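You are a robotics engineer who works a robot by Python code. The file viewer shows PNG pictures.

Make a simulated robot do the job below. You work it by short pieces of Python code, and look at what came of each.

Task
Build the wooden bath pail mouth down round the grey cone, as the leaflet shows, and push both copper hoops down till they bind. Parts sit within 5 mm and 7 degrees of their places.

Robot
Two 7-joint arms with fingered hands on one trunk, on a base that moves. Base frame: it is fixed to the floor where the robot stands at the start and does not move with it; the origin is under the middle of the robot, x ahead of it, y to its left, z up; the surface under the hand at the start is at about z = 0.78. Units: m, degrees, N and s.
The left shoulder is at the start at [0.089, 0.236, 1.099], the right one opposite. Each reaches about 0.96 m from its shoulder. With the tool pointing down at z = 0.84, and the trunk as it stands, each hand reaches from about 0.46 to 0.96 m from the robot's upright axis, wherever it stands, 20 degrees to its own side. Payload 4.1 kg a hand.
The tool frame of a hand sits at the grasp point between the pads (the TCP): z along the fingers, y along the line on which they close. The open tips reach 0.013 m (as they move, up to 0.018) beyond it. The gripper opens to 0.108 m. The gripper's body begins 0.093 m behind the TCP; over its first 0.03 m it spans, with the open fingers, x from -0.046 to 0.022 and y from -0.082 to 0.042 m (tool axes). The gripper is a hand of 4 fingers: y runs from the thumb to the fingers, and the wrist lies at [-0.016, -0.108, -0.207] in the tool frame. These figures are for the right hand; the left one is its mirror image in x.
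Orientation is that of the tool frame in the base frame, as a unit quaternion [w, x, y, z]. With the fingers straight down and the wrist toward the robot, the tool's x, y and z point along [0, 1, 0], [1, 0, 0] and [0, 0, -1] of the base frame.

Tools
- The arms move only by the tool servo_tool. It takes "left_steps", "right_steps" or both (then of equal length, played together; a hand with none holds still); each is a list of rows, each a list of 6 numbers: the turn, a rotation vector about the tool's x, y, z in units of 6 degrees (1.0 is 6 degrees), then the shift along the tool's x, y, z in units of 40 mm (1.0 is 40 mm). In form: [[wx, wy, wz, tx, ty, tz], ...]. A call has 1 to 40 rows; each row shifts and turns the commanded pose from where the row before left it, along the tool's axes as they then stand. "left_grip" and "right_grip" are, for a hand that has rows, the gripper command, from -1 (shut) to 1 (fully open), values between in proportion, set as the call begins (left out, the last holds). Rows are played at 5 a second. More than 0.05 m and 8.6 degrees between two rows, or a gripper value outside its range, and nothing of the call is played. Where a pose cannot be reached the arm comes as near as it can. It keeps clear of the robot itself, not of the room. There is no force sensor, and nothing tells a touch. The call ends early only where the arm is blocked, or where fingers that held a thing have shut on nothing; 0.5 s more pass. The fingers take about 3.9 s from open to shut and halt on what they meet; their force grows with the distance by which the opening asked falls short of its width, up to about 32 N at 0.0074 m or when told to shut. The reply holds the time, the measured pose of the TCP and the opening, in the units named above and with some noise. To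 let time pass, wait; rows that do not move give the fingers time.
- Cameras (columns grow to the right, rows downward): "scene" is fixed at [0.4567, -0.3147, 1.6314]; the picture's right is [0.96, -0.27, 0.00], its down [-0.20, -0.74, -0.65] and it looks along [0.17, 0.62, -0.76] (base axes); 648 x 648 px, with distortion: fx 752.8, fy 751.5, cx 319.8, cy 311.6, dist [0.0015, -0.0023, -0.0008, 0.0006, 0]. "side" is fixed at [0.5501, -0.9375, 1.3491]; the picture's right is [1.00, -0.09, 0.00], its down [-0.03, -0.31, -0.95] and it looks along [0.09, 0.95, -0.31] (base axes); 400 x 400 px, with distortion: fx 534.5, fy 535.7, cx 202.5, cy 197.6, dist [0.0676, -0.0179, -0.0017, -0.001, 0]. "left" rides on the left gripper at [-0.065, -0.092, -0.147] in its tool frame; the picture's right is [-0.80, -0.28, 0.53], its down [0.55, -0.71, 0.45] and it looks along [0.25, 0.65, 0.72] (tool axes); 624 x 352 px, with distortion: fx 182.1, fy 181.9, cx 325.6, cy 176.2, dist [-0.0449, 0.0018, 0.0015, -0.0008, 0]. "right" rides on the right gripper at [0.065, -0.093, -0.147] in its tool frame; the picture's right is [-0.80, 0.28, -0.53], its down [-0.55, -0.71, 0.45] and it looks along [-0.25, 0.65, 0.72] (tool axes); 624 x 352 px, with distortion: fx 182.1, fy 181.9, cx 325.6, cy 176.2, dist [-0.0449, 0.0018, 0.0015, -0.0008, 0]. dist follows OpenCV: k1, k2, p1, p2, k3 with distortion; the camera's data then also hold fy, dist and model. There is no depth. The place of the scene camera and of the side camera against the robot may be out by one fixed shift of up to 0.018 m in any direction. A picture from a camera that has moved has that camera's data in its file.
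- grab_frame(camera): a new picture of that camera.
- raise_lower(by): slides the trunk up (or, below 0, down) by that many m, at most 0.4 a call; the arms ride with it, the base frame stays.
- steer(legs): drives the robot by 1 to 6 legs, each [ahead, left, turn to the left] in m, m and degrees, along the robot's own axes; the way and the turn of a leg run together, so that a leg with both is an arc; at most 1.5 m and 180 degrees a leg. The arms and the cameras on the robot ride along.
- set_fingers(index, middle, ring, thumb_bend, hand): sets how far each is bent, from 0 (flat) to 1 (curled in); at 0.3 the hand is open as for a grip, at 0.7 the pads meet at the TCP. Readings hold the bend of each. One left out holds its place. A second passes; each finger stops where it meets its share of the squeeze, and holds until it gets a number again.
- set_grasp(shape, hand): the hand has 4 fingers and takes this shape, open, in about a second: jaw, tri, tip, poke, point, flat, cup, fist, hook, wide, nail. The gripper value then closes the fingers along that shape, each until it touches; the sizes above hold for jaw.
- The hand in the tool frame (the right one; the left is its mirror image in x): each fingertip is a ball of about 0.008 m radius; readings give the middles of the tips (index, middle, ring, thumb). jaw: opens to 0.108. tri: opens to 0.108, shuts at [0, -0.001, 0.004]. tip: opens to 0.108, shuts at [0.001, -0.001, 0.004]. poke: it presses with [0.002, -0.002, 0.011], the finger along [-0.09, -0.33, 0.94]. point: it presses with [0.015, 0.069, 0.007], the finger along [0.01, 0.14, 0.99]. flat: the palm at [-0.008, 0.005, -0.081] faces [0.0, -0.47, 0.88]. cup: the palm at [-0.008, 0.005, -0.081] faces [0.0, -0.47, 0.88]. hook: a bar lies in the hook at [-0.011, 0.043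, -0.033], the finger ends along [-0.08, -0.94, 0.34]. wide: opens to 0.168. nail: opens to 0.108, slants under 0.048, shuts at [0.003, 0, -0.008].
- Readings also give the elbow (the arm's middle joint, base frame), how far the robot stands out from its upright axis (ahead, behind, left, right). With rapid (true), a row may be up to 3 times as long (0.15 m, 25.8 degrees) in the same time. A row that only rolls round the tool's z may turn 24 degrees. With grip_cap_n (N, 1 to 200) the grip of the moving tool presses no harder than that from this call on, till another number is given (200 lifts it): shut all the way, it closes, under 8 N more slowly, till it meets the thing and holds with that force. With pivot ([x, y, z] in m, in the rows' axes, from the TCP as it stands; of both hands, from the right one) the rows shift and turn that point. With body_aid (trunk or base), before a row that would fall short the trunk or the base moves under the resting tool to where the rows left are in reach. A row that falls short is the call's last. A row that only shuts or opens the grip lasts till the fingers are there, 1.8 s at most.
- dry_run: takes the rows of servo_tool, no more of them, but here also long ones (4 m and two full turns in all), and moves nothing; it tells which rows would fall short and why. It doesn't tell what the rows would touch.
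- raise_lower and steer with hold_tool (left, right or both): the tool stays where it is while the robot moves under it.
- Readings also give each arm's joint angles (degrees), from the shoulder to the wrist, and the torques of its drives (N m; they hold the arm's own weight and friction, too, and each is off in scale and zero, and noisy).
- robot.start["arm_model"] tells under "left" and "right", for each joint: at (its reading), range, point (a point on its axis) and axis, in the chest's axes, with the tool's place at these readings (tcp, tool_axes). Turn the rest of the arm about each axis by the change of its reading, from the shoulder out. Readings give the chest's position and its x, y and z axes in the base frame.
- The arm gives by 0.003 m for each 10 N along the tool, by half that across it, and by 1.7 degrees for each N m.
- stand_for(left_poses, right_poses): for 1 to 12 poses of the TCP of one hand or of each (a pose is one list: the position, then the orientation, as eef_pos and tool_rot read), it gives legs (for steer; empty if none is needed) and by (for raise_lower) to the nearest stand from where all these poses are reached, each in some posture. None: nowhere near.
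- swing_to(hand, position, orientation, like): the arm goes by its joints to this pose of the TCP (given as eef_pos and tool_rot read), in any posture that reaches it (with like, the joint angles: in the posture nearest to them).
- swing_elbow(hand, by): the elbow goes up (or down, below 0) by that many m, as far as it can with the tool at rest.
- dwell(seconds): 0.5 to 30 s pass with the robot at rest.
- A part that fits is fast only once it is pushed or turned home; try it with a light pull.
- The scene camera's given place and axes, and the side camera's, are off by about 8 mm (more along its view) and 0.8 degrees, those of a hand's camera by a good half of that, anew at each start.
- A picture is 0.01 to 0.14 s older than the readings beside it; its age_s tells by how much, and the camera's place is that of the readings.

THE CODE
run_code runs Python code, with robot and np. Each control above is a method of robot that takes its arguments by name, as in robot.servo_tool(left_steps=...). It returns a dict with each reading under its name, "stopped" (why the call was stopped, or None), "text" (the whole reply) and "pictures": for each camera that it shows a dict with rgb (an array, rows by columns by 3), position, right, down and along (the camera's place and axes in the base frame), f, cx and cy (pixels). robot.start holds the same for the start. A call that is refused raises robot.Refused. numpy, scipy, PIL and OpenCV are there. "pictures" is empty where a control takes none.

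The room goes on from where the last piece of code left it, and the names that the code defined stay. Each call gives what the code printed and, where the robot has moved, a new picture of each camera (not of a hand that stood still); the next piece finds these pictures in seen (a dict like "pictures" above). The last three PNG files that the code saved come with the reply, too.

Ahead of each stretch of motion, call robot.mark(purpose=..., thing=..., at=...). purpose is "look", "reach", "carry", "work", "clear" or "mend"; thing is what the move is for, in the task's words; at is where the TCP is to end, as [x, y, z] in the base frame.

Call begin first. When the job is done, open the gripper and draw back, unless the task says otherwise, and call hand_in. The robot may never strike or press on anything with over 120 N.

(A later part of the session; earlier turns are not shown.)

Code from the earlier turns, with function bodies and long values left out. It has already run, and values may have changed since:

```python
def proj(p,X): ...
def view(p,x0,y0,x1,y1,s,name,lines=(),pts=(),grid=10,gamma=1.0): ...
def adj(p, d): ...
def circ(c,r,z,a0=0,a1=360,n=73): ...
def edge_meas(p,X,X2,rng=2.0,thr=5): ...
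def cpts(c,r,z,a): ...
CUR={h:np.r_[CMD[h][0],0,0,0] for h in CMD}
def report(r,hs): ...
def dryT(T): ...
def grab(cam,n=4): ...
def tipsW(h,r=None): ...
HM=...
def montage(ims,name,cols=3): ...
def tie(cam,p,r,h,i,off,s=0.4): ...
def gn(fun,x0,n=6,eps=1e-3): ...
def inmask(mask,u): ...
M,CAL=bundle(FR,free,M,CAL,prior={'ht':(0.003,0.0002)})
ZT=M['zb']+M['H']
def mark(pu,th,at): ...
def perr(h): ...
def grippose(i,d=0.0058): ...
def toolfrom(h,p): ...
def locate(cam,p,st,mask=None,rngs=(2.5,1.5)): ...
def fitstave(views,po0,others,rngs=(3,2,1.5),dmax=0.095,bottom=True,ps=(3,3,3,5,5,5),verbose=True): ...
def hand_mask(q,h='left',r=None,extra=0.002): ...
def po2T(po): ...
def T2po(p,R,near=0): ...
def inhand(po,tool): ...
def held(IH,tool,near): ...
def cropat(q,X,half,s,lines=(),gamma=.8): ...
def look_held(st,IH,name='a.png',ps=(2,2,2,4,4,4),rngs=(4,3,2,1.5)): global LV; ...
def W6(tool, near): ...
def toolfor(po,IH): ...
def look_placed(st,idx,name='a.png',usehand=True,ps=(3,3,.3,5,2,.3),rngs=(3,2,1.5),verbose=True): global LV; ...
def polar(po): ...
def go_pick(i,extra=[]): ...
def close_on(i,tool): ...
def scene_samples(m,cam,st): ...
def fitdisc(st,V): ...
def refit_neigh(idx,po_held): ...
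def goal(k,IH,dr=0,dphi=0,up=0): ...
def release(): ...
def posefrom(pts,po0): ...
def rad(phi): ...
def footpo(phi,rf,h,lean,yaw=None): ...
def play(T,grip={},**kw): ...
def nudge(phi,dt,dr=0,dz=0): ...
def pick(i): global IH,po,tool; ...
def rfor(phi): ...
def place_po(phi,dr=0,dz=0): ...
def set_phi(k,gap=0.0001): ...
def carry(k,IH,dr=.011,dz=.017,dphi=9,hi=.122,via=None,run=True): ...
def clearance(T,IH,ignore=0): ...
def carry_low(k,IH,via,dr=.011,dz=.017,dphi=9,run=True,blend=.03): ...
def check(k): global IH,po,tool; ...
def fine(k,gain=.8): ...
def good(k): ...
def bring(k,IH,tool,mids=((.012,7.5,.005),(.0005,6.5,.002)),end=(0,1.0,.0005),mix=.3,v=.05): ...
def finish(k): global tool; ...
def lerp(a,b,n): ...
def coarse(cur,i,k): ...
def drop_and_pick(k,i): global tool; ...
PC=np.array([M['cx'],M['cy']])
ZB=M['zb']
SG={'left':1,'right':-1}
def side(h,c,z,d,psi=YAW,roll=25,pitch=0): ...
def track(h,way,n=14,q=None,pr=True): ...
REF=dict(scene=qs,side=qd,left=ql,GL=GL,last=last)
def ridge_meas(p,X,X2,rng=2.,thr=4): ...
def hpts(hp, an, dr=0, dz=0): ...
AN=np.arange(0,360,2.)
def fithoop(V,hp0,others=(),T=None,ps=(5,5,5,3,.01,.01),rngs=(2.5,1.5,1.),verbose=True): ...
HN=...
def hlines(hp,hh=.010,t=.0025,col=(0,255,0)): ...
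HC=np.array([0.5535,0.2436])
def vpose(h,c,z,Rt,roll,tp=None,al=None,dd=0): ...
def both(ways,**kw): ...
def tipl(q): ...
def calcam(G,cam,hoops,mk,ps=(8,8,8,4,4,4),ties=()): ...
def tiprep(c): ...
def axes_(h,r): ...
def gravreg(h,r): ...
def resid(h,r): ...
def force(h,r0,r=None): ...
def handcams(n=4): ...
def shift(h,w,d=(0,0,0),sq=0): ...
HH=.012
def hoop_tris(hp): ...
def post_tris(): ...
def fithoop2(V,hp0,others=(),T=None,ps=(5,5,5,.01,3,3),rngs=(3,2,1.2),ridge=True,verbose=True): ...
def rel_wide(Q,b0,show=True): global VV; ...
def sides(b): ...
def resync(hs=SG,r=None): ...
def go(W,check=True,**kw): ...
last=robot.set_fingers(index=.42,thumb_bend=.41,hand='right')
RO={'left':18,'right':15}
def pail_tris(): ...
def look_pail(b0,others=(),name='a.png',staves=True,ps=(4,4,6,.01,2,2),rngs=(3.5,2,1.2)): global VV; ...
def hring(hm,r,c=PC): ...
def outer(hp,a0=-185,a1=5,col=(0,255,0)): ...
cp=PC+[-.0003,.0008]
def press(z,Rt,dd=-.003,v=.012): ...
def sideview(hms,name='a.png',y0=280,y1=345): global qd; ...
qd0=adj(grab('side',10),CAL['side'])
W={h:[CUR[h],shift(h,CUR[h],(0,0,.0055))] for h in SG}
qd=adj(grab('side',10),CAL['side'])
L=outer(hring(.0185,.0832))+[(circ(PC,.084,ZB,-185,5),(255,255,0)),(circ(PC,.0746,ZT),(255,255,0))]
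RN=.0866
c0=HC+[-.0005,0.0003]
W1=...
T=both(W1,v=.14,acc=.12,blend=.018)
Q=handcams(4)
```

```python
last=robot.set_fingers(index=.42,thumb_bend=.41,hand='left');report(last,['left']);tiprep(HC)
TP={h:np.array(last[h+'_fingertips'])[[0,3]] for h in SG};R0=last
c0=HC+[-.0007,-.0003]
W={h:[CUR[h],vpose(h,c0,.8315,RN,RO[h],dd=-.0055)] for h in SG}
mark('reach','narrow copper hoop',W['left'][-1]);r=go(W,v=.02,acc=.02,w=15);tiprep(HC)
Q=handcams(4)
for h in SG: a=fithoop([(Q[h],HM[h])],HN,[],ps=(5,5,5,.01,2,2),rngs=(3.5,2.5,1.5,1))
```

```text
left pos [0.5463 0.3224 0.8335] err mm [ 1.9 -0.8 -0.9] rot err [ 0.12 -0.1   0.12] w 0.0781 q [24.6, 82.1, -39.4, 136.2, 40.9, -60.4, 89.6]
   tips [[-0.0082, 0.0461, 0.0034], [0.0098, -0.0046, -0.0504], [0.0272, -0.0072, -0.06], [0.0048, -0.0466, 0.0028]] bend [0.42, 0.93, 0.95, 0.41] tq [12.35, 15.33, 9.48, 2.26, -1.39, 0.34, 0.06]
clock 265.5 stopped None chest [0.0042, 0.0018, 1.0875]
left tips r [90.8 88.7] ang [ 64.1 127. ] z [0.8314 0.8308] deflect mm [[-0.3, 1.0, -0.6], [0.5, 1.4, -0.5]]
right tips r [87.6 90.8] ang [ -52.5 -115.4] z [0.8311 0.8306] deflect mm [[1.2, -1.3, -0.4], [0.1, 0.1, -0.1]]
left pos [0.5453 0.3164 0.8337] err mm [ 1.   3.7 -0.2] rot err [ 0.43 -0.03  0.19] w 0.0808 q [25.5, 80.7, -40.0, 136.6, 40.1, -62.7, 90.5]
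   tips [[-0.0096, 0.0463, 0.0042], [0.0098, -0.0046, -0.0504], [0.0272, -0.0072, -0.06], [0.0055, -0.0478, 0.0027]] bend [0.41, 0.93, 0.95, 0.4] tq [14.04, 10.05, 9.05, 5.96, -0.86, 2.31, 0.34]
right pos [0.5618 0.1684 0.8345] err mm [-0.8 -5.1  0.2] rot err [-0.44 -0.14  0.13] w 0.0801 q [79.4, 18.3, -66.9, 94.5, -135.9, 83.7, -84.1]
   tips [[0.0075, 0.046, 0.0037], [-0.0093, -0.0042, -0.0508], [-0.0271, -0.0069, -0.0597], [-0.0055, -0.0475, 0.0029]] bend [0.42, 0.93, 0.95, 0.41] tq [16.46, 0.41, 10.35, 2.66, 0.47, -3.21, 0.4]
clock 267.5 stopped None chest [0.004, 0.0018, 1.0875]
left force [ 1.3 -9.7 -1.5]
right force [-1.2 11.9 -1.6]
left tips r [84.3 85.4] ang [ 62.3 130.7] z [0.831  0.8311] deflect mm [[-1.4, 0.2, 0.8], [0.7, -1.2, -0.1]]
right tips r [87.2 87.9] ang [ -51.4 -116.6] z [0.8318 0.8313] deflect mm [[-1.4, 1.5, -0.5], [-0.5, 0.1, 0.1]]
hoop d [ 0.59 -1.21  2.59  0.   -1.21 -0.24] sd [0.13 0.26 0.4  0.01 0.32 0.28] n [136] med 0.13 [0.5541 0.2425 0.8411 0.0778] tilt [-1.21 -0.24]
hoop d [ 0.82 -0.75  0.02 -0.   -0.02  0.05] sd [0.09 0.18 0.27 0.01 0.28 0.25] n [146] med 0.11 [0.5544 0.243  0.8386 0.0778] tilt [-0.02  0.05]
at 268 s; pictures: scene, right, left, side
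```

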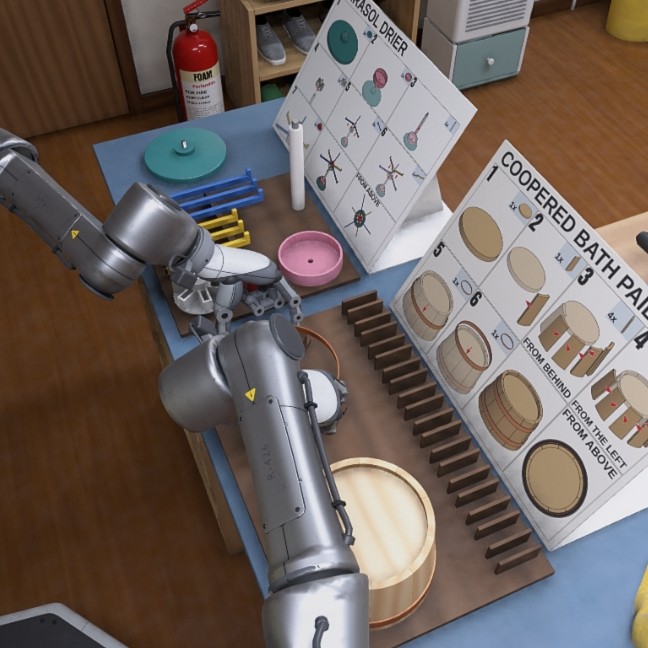

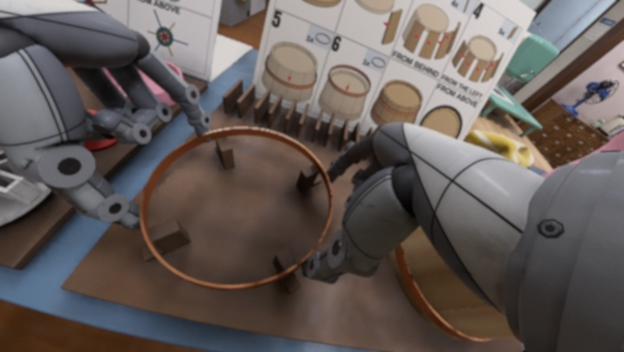

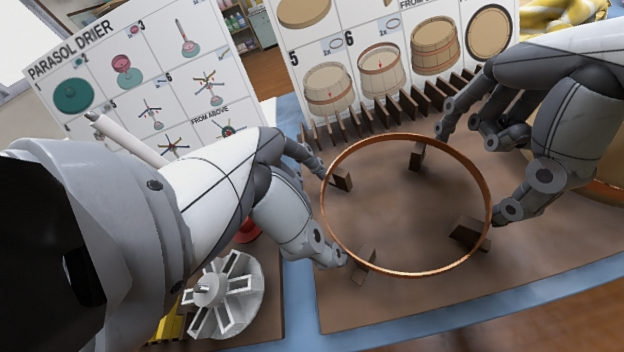

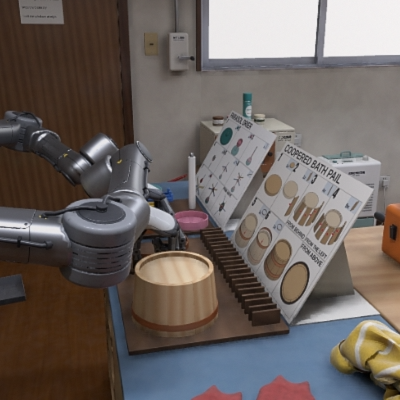

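```python
n0=np.r_[.5542,.2432,HN[2],HN[3],0,0]
W={h:[CUR[h],shift(h,CUR[h],(0,0,.025))] for h in SG}
mark('carry','narrow copper hoop',W['left'][-1]);r=go(W,v=.04,acc=.05)
Q=handcams(3);n1=fithoop2([(Q[h],HM[h]) for h in SG],n0+[0,0,.024,0,0,0],rngs=(3.5,2,1.2));tiprep(n1[:2]);sides(n1)
tz=np.mean([tipsW(h)[[0,3],2] for h in SG]);assert .004<n1[2]-tz<.0105 and abs(n1[4:]).max()<.035,(n1,tz)
dxy=PC+[.0003,.0005]-n1[:2];up=.921-tz;dn=.903-tz
W={h:[CUR[h],shift(h,CUR[h],(0,0,up)),shift(h,CUR[h],np.r_[dxy,up]),shift(h,CUR[h],np.r_[dxy,dn+.002])] for h in SG}
mark('carry','narrow copper hoop',W['left'][-1]);r=go(W,v=.065,acc=.06,blend=.016)
nb=look_pail(n1+np.r_[dxy,dn+.002,0,0,0],staves=False);tiprep(nb[:2]);sides(nb)
```

```text
left pos [0.5448 0.3151 0.8572] err mm [ 0.5  2.4 -1.7] rot err [ 0.2  -0.02 -0.07] w 0.0809 q [27.6, 82.7, -38.5, 137.8, 44.5, -63.5, 90.0]
   tips [[-0.0066, 0.0462, 0.0043], [0.0098, -0.0046, -0.0504], [0.0272, -0.0072, -0.06], [0.0056, -0.0488, 0.0015]] bend [0.42, 0.93, 0.95, 0.4] tq [14.85, 10.47, 10.37, 5.14, -0.99, 2.77, 0.62]
right pos [0.5619 0.1706 0.858 ] err mm [-0.7 -2.9 -1.3] rot err [-0.19  0.26  0.18] w 0.0801 q [80.7, 18.7, -64.6, 95.0, -133.8, 85.5, -85.2]
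   tips [[0.0096, 0.0476, 0.0037], [-0.0093, -0.0042, -0.0508], [-0.0271, -0.0069, -0.0597], [-0.0048, -0.0458, 0.0024]] bend [0.4, 0.93, 0.95, 0.42] tq [16.07, -0.37, 11.01, 2.68, 0.84, -3.96, 0.5]
clock 269.5 stopped None chest [0.0043, 0.0019, 1.0877]
left force [  3.7 -11.2  -0.5]
right force [-1.  15.  -1.9]
hoop d [-0.61  0.86  0.31 -0.   -0.95 -0.8 ] sd [0.07 0.14 0.12 0.01 0.12 0.15] n [119, 126, 126, 138] med 0.21 [0.5536 0.2441 0.8628 0.0778] tilt [-0.95 -0.8 ]
left tips r [84.3 85.5] ang [ 63.4 132.1] z [0.8535 0.8558] deflect mm [[1.6, 0.1, 0.9], [0.8, -2.2, -1.3]]
right tips r [85.4 85.2] ang [ -48.9 -116.2] z [0.8555 0.8558] deflect mm [[0.7, 3.1, -0.5], [0.2, 1.8, -0.4]]
hoop top at tips L idx,thumb R idx,thumb [0.8614 0.8625 0.8631 0.8643]
left pos [0.582  0.0609 0.9064] err mm [ 2.5  1.8 -2.4] rot err [0.34 0.04 0.18] w 0.0805 q [61.0, 45.0, -56.9, 132.9, 41.4, -98.3, 108.4]
   tips [[-0.0087, 0.047, 0.0037], [0.0098, -0.0046, -0.0504], [0.0272, -0.0072, -0.06], [0.0053, -0.047, 0.0016]] bend [0.41, 0.93, 0.95, 0.43] tq [22.02, 1.66, 9.69, 3.32, -1.66, 2.78, 0.46]
right pos [ 0.5981 -0.0843  0.9082] err mm [ 0.3 -4.2 -1. ] rot err [-0.52  0.14 -0.16] w 0.0803 q [70.8, 55.3, -55.1, 111.7, -120.0, 76.6, -103.0]
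   tips [[0.0096, 0.0476, 0.0037], [-0.0093, -0.0042, -0.0508], [-0.0271, -0.0069, -0.0597], [-0.0048, -0.0458, 0.0024]] bend [0.4, 0.93, 0.95, 0.42] tq [16.06, 0.66, 9.92, 2.41, 2.07, -4.16, 0.45]
clock 276.2 stopped None chest [0.0048, -0.0011, 1.0871]
left force [  4.1 -12.1  -2.3]
right force [-0.4 16.1 -0.5]
hoop d [ 1.5  -0.62 -0.52 -0.    0.08  0.83] sd [0.07 0.12 0.11 0.01 0.11 0.12] n [56, 56, 49, 56, 130, 124, 104, 140] med 0.23 [ 0.5903 -0.0101  0.9122  0.0778] tilt [-0.87  0.03]
hoop centre off [ 1.8 -0.1] mid height mm 114.6 tilt [-0.9  0. ]
left tips r [83.9 83.9] ang [ 61.9 131. ] z [0.9038 0.905 ] deflect mm [[-0.5, 0.9, 0.3], [0.5, -0.4, -1.2]]
right tips r [85.8 85.8] ang [ -49.6 -116.4] z [0.9057 0.9059] deflect mm [[0.7, 3.1, -0.5], [0.2, 1.8, -0.4]]
hoop top at tips L idx,thumb R idx,thumb [0.9118 0.9128 0.9116 0.9126]
at 276 s; pictures: scene, right, left, side, a.png
```

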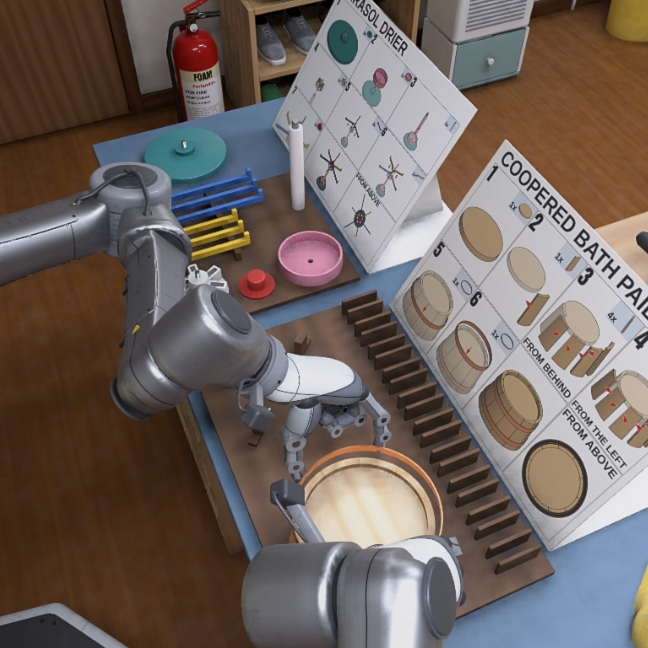

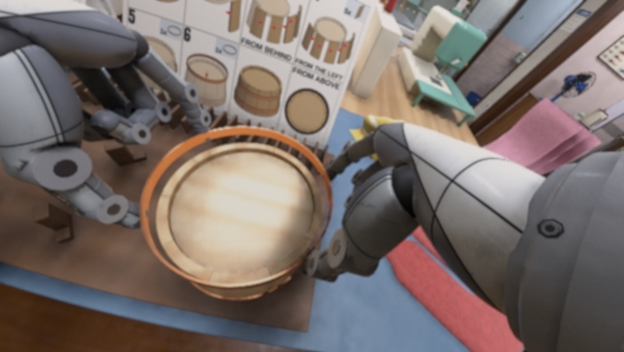

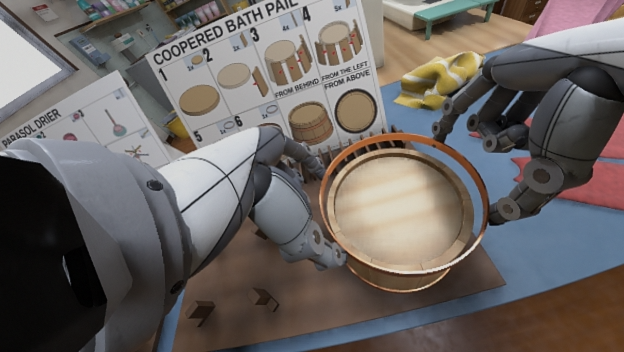

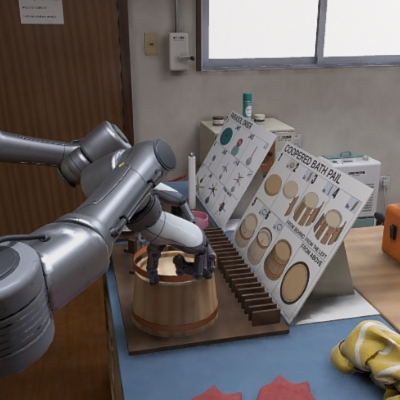

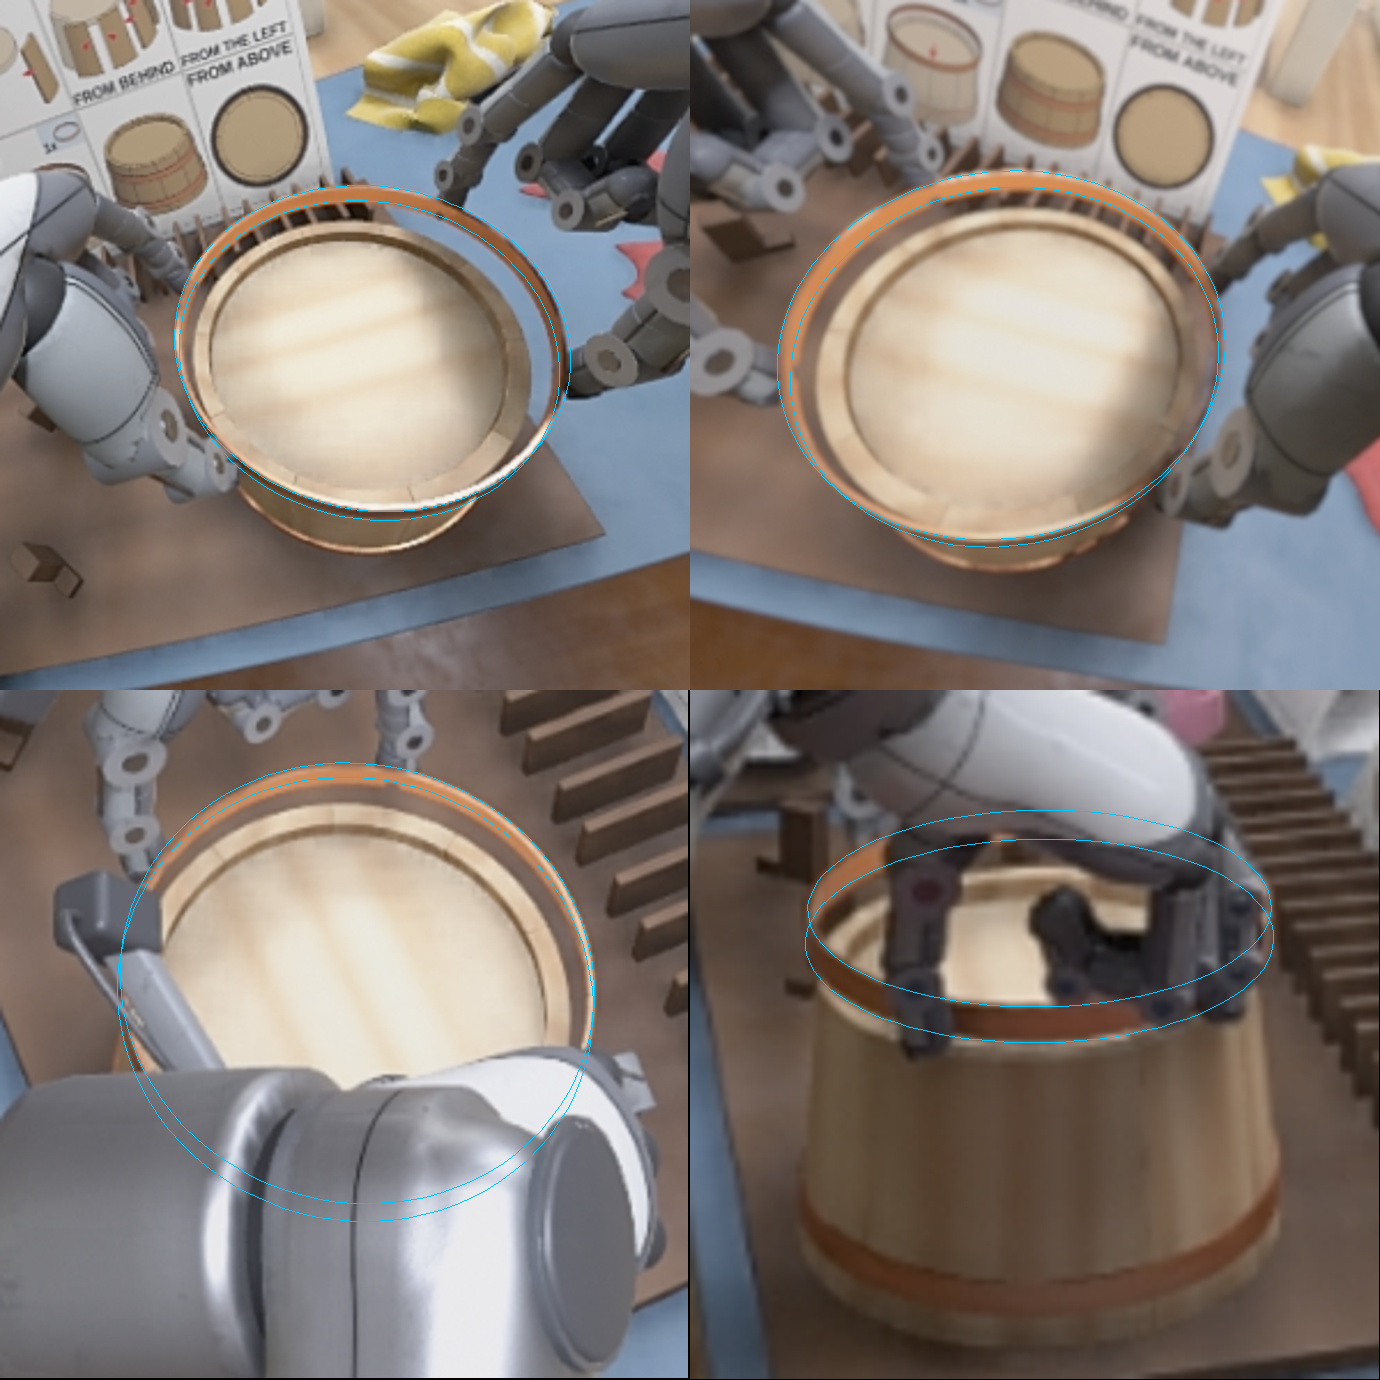

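```python
def fitrim(V,x0=(0,0,0,0)):
    x=np.array(x0,float);f=lambda x,a:cpts(PC+x[:2]*1e-3,.0748+x[3]*1e-3,ZT+x[2]*1e-3,a)
    for rng in(2,1.2):
        me=[]
        for q,mk in V:
            u,n,ok,g=edge_meas(q,f(x,AN),f(x,AN+.1),rng);ok&=inmask(mk,u);me.append((q,u[ok],n[ok],ok))
        def fun(x):
            e=np.concatenate([((proj(q,f(x,AN))[ok]-u)*n).sum(1)/.3 for q,u,n,ok in me]);r=np.r_[e,x/[3,3,.5,.5]];return r,np.arange(len(r))<len(e),np.r_[np.full(len(e),.3),np.ones(4)]
        x,sd=gn(fun,x)
    print('rim dx,dy,dz,dr',x.round(2),sd.round(2));return x
xr=fitrim(VV[:2]);xr=fitrim(VV);assert abs(xr[:2]).max()<1.3
dxy=PC+xr[:2]*.0007-nb[:2];dz=ZB+.0765+HH/2+.0005-nb[2];print(dxy,dz)
W={h:[CUR[h],shift(h,CUR[h],np.r_[dxy,-.004]),shift(h,CUR[h],np.r_[dxy,dz])] for h in SG};R0=last
mark('carry','narrow copper hoop',W['left'][-1]);r=go(W,v=.018,acc=.015,blend=.002)
nb=look_pail(nb+np.r_[dxy,dz,0,0,0],staves=False);tiprep(nb[:2]);sides(nb)
```

```text
rim dx,dy,dz,dr [ 0.06 -0.41  0.07 -0.05] [0.24 0.37 0.35 0.19]
rim dx,dy,dz,dr [ 0.    1.2  -0.73 -0.33] [0.12 0.1  0.22 0.11]
[-0.0018  0.001 ] -0.03812658683204517
left pos [0.5789 0.0627 0.8701] err mm [ 1.2  2.6 -0.6] rot err [0.34 0.04 0.18] w 0.0805 q [57.8, 44.7, -60.6, 132.4, 36.0, -95.8, 108.9]
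   tips [[-0.0093, 0.0491, 0.004], [0.0098, -0.0046, -0.0504], [0.0272, -0.0072, -0.06], [0.0053, -0.047, 0.0016]] bend [0.41, 0.93, 0.95, 0.43] tq [21.26, 0.23, 9.57, 5.19, -1.41, 2.74, 0.46]
right pos [ 0.5969 -0.0838  0.8689] err mm [ 0.9 -4.6 -2.2] rot err [-0.52  0.14 -0.16] w 0.0802 q [67.7, 54.4, -57.0, 112.0, -124.1, 74.3, -101.7]
   tips [[0.0103, 0.0465, 0.0038], [-0.0093, -0.0042, -0.0508], [-0.0271, -0.0069, -0.0597], [-0.0048, -0.0471, 0.0035]] bend [0.41, 0.93, 0.95, 0.42] tq [15.12, 1.69, 10.32, 4.05, 2.11, -4.14, 0.39]
clock 279.8 stopped None chest [0.0048, -0.0011, 1.087]
left force [-4.2  0.1  1.1]
right force [-2.5 -0.8  0.6]
hoop d [ 0.75 -2.12  2.99  0.    2.07  1.19] sd [0.1  0.16 0.61 0.01 0.42 0.66] n [14, 0, 2, 26, 51, 38, 17, 20] med 0.23 [ 0.5893 -0.0113  0.8771  0.0778] tilt [1.2  1.22]
hoop centre off [ 0.7 -1.3] mid height mm 79.5 tilt [1.2 1.2]
left tips r [86.5 87.5] ang [ 62.7 130.7] z [0.8673 0.8687] deflect mm [[-1.1, 3.0, 0.6], [0.5, -0.4, -1.2]]
right tips r [83.2 84.7] ang [ -49.2 -117.9] z [0.8666 0.8656] deflect mm [[1.4, 2.0, -0.4], [0.2, 0.5, 0.7]]
hoop top at tips L idx,thumb R idx,thumb [0.8792 0.8777 0.8764 0.8749]
at 280 s; pictures: scene, right, left, side, a.png
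```

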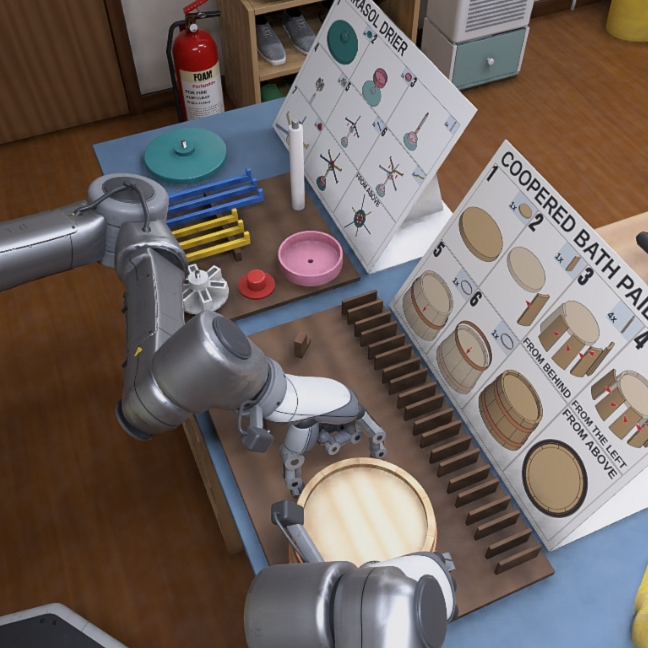

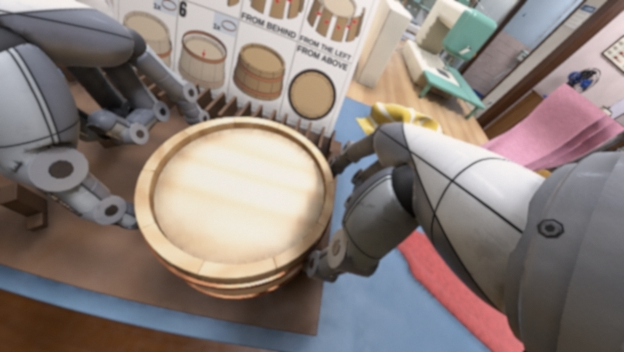

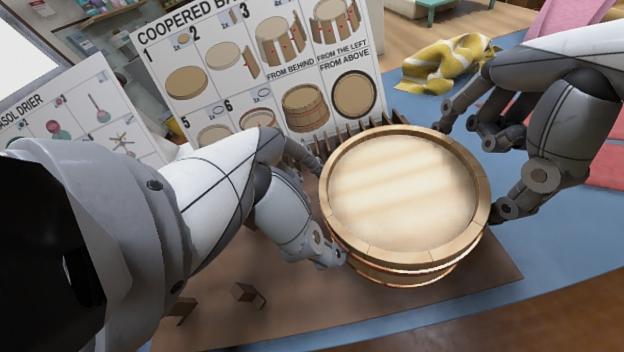

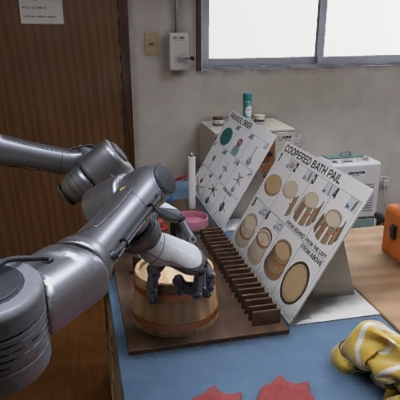

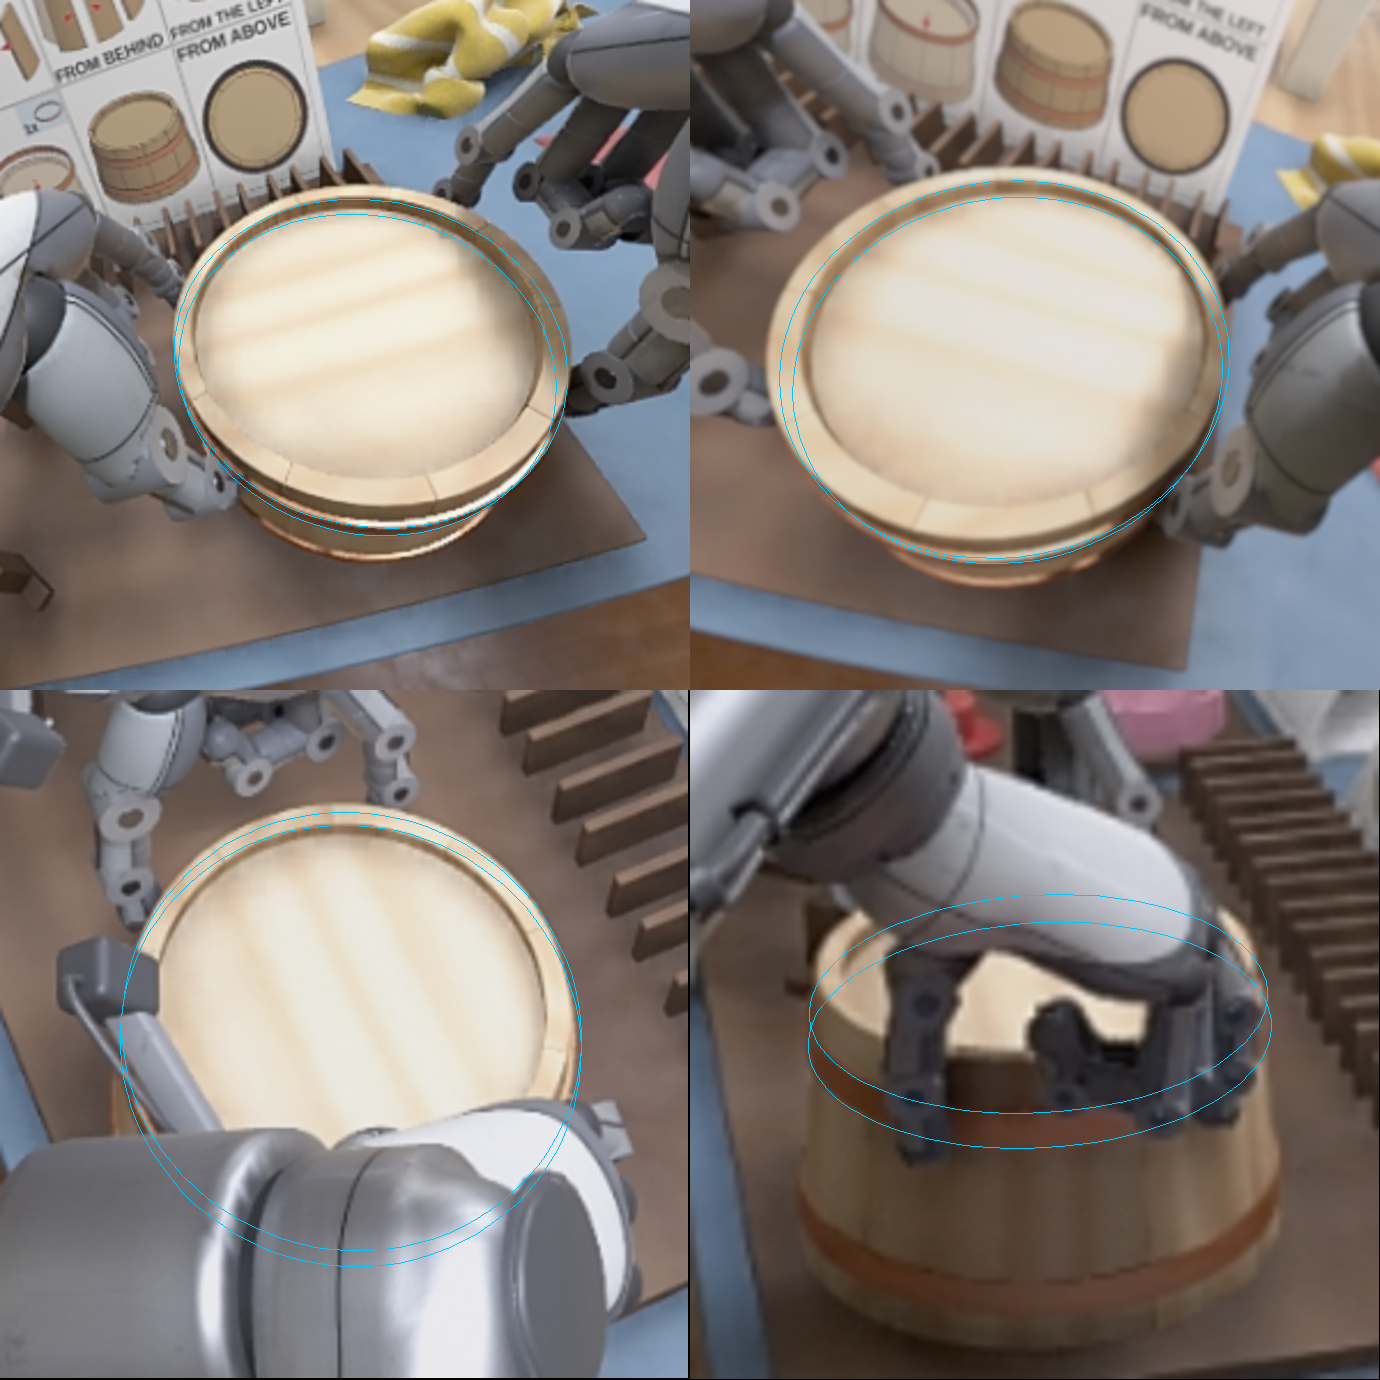

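```python
cp=PC+[-.0003,.0008]
W={h:[CUR[h],vpose(h,cp,.8675,RN,RO[h],dd=.003),vpose(h,cp,.886,RN,RO[h],dd=.003),vpose(h,cp,.886,.0815,RO[h],dd=-.001)] for h in SG}
t=dryT({h:W[h][1:]+[vpose(h,cp,.866,.0819,RO[h],dd=-.0055)] for h in SG});assert t.startswith('every'),t
mark('reach','narrow copper hoop',W['left'][-1]);r=go(W,v=.03,acc=.04,blend=.002);tiprep(PC);R0=last
assert not r['stopped']
mark('work','narrow copper hoop',vpose('left',cp,.873,.0819,RO['left']));r=press(.873,.0819,dd=-.0035)
sideview([(.0185,.0832),(.075,.0778)],y0=265,y1=345)
```

```text
left pos [0.581  0.0586 0.8888] err mm [1.1 0.  0.4] rot err [ 0.02 -0.02  0.11] w 0.0786 q [59.4, 44.4, -58.8, 132.5, 38.4, -97.0, 108.7]
   tips [[-0.0078, 0.0474, 0.0049], [0.0098, -0.0046, -0.0504], [0.0272, -0.0072, -0.06], [0.0046, -0.0462, 0.002]] bend [0.41, 0.93, 0.95, 0.44] tq [20.52, 5.31, 9.69, 2.75, -1.6, 0.82, 0.19]
right pos [ 0.5967 -0.0792  0.8878] err mm [-1.1 -1.8 -1. ] rot err [-0.03  0.13 -0.09] w 0.0796 q [69.5, 54.4, -56.3, 111.9, -122.2, 75.4, -101.8]
   tips [[0.0077, 0.0459, 0.0046], [-0.0093, -0.0042, -0.0508], [-0.0271, -0.0069, -0.0597], [-0.0048, -0.0471, 0.0035]] bend [0.41, 0.93, 0.95, 0.41] tq [15.1, 7.37, 9.29, -0.81, 0.54, -1.49, 0.22]
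clock 282.3 stopped None chest [0.0045, -0.001, 1.087]
left force [-2.4  8.7  1. ]
right force [  2.2 -12.4   1.1]
left tips r [82.7 80.5] ang [ 60.7 131.4] z [0.8848 0.8872] deflect mm [[0.4, 1.3, 1.5], [-0.2, 0.4, -0.8]]
right tips r [82.2 81.6] ang [ -48.8 -118.7] z [0.8841 0.8844] deflect mm [[-1.2, 1.4, 0.4], [0.2, 0.5, 0.7]]
left pos [0.5803 0.0582 0.8783] err mm [0.2 1.6 2.9] rot err [ 0.22 -0.26  0.48] w 0.0824 q [58.7, 44.4, -60.3, 132.0, 36.7, -96.1, 109.3]
   tips [[-0.0089, 0.0472, 0.0045], [0.0098, -0.0046, -0.0504], [0.0272, -0.0072, -0.06], [0.006, -0.0492, 0.0026]] bend [0.41, 0.93, 0.95, 0.37] tq [17.26, 0.79, 5.77, 4.58, 0.11, 1.97, -0.05]
right pos [ 0.5974 -0.0781  0.8787] err mm [-0.2 -2.7  2.9] rot err [-0.28  0.04 -0.01] w 0.0784 q [68.7, 53.9, -56.9, 111.9, -123.5, 74.8, -101.6]
   tips [[0.0069, 0.0461, 0.0038], [-0.0093, -0.0042, -0.0508], [-0.0271, -0.0069, -0.0597], [-0.0046, -0.0464, 0.0012]] bend [0.42, 0.93, 0.95, 0.43] tq [12.85, 2.59, 7.99, 1.45, 1.24, -2.65, 0.43]
clock 284.4 stopped None chest [0.0041, -0.001, 1.0874]
left force [-3.7 -6.  -7.7]
right force [-1.3  8.1 -6.1]
left tips r [81.5 82.9] ang [ 60.7 133.6] z [0.8752 0.8755] deflect mm [[-0.7, 1.1, 1.1], [1.2, -2.6, -0.2]]
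right tips r [82.7 80.3] ang [ -48.2 -118. ] z [0.8756 0.8775] deflect mm [[-2.0, 1.6, -0.4], [0.4, 1.2, -1.6]]
at 284 s; pictures: scene, right, left, side, a.png
```

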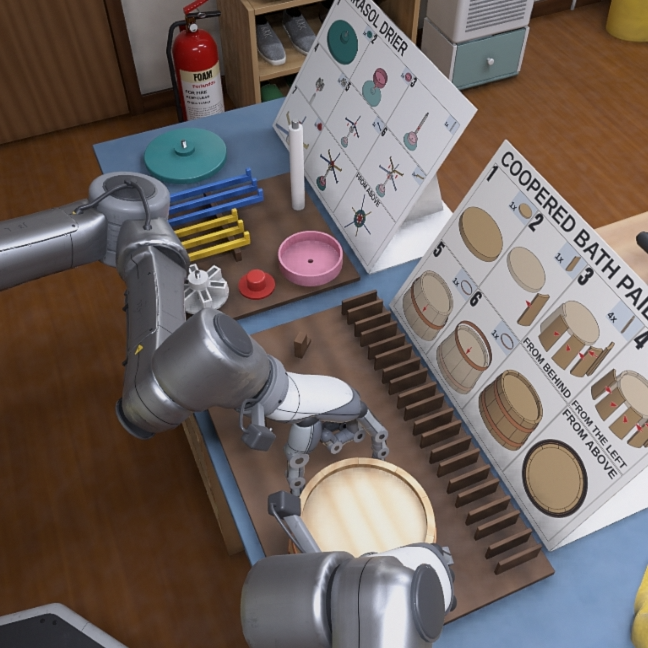

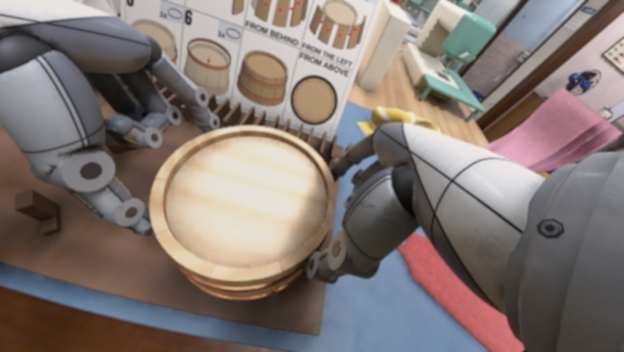

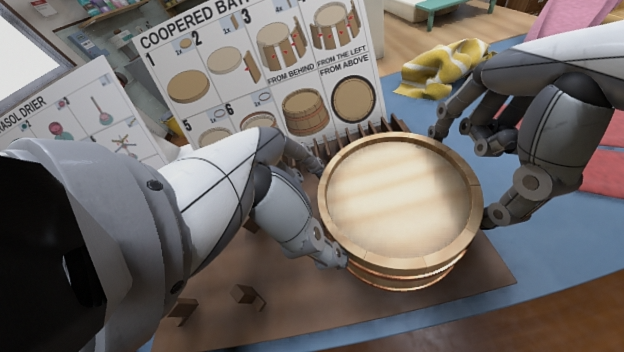

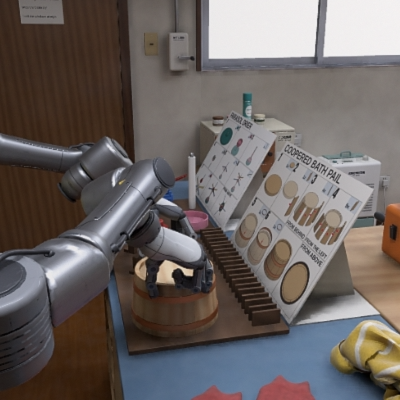

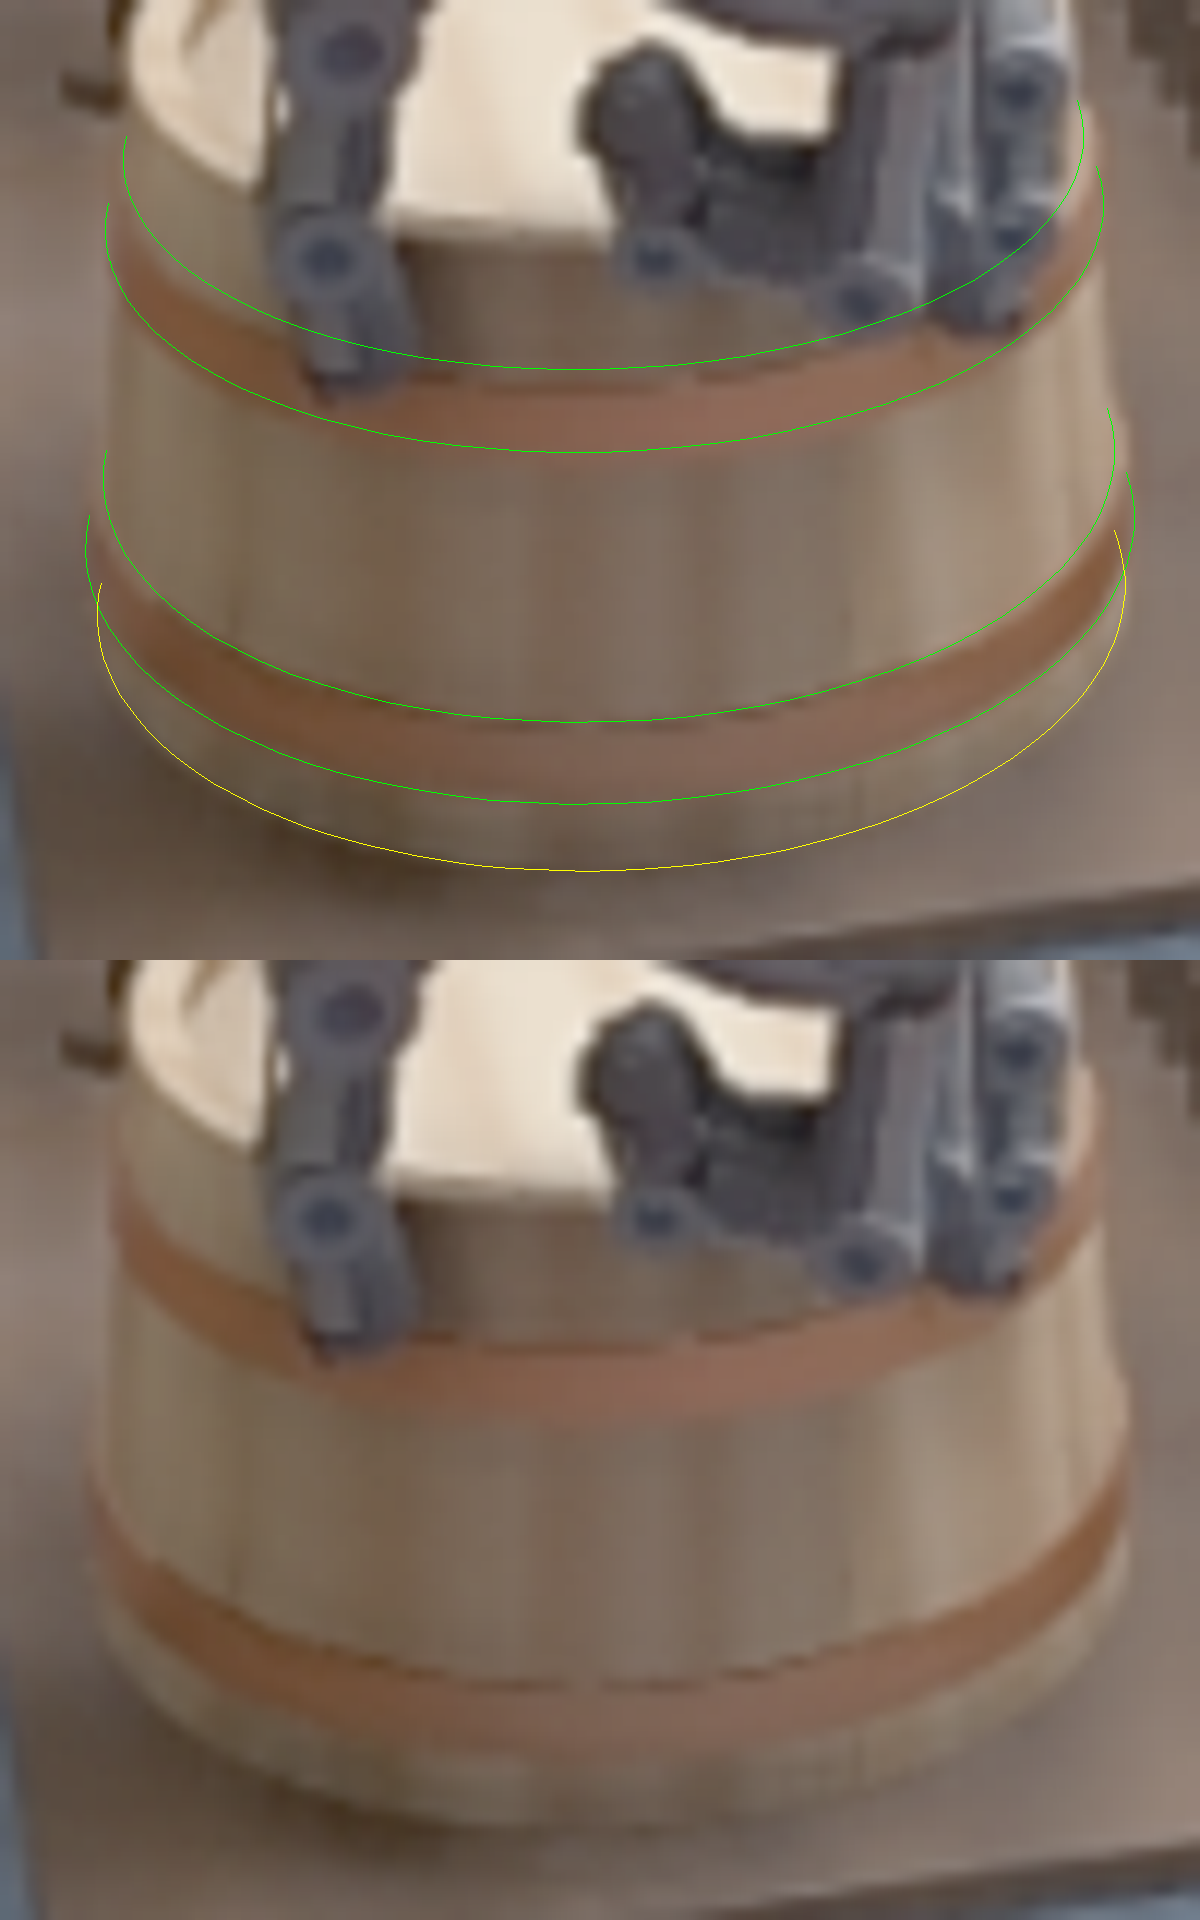

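```python
q=REF['scene']
view(q,470,360,600,525,9,'a.png',grid=10,gamma=.8)
view(REF['left'],400,60,500,130,13,'b.png',grid=10,gamma=.8)
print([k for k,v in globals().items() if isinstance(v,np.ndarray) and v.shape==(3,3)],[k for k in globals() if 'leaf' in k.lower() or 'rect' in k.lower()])
```

```text
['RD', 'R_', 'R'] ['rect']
at 284 s; pictures: a.png, b.png
```

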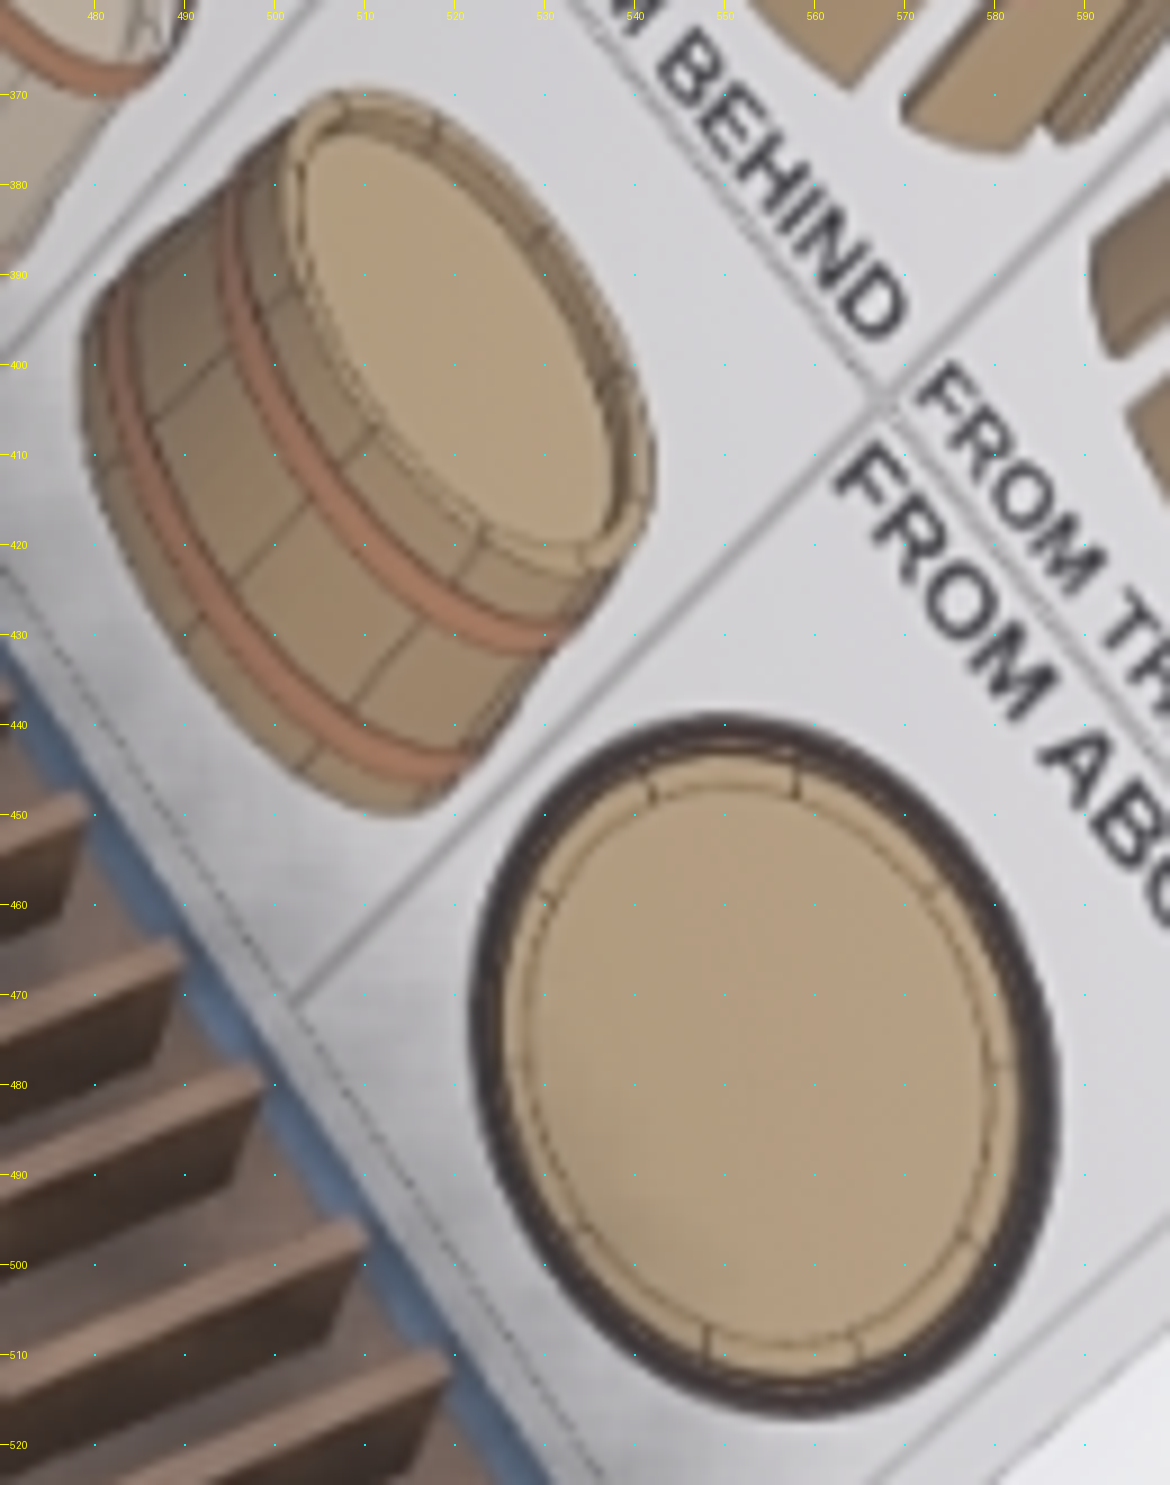

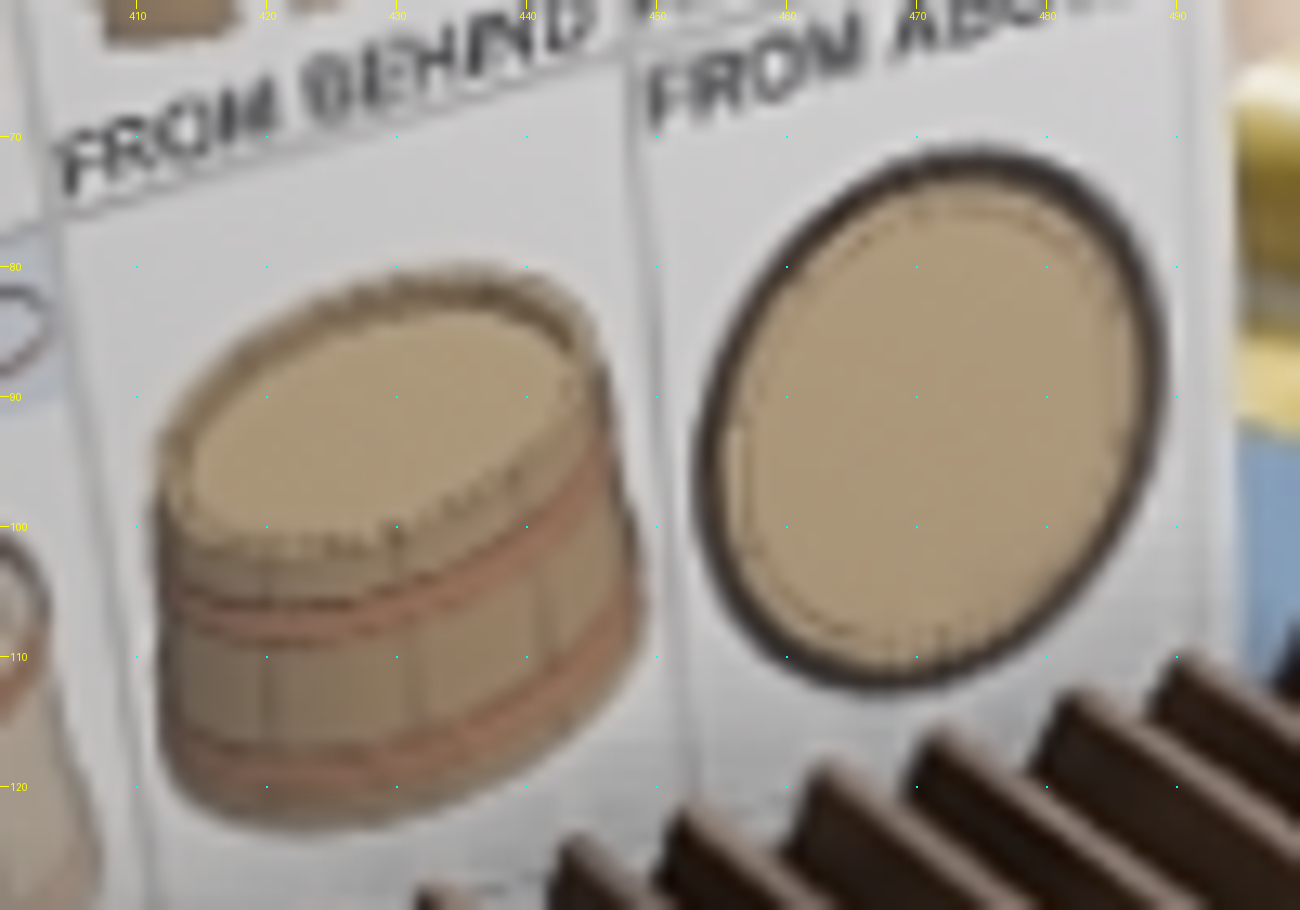

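```python
qL=adj(grab('scene',16),CAL['scene'])
view(qL,474,364,548,454,17,'a.png',grid=5,gamma=1.0)
```

```text
at 284 s; pictures: a.png
```

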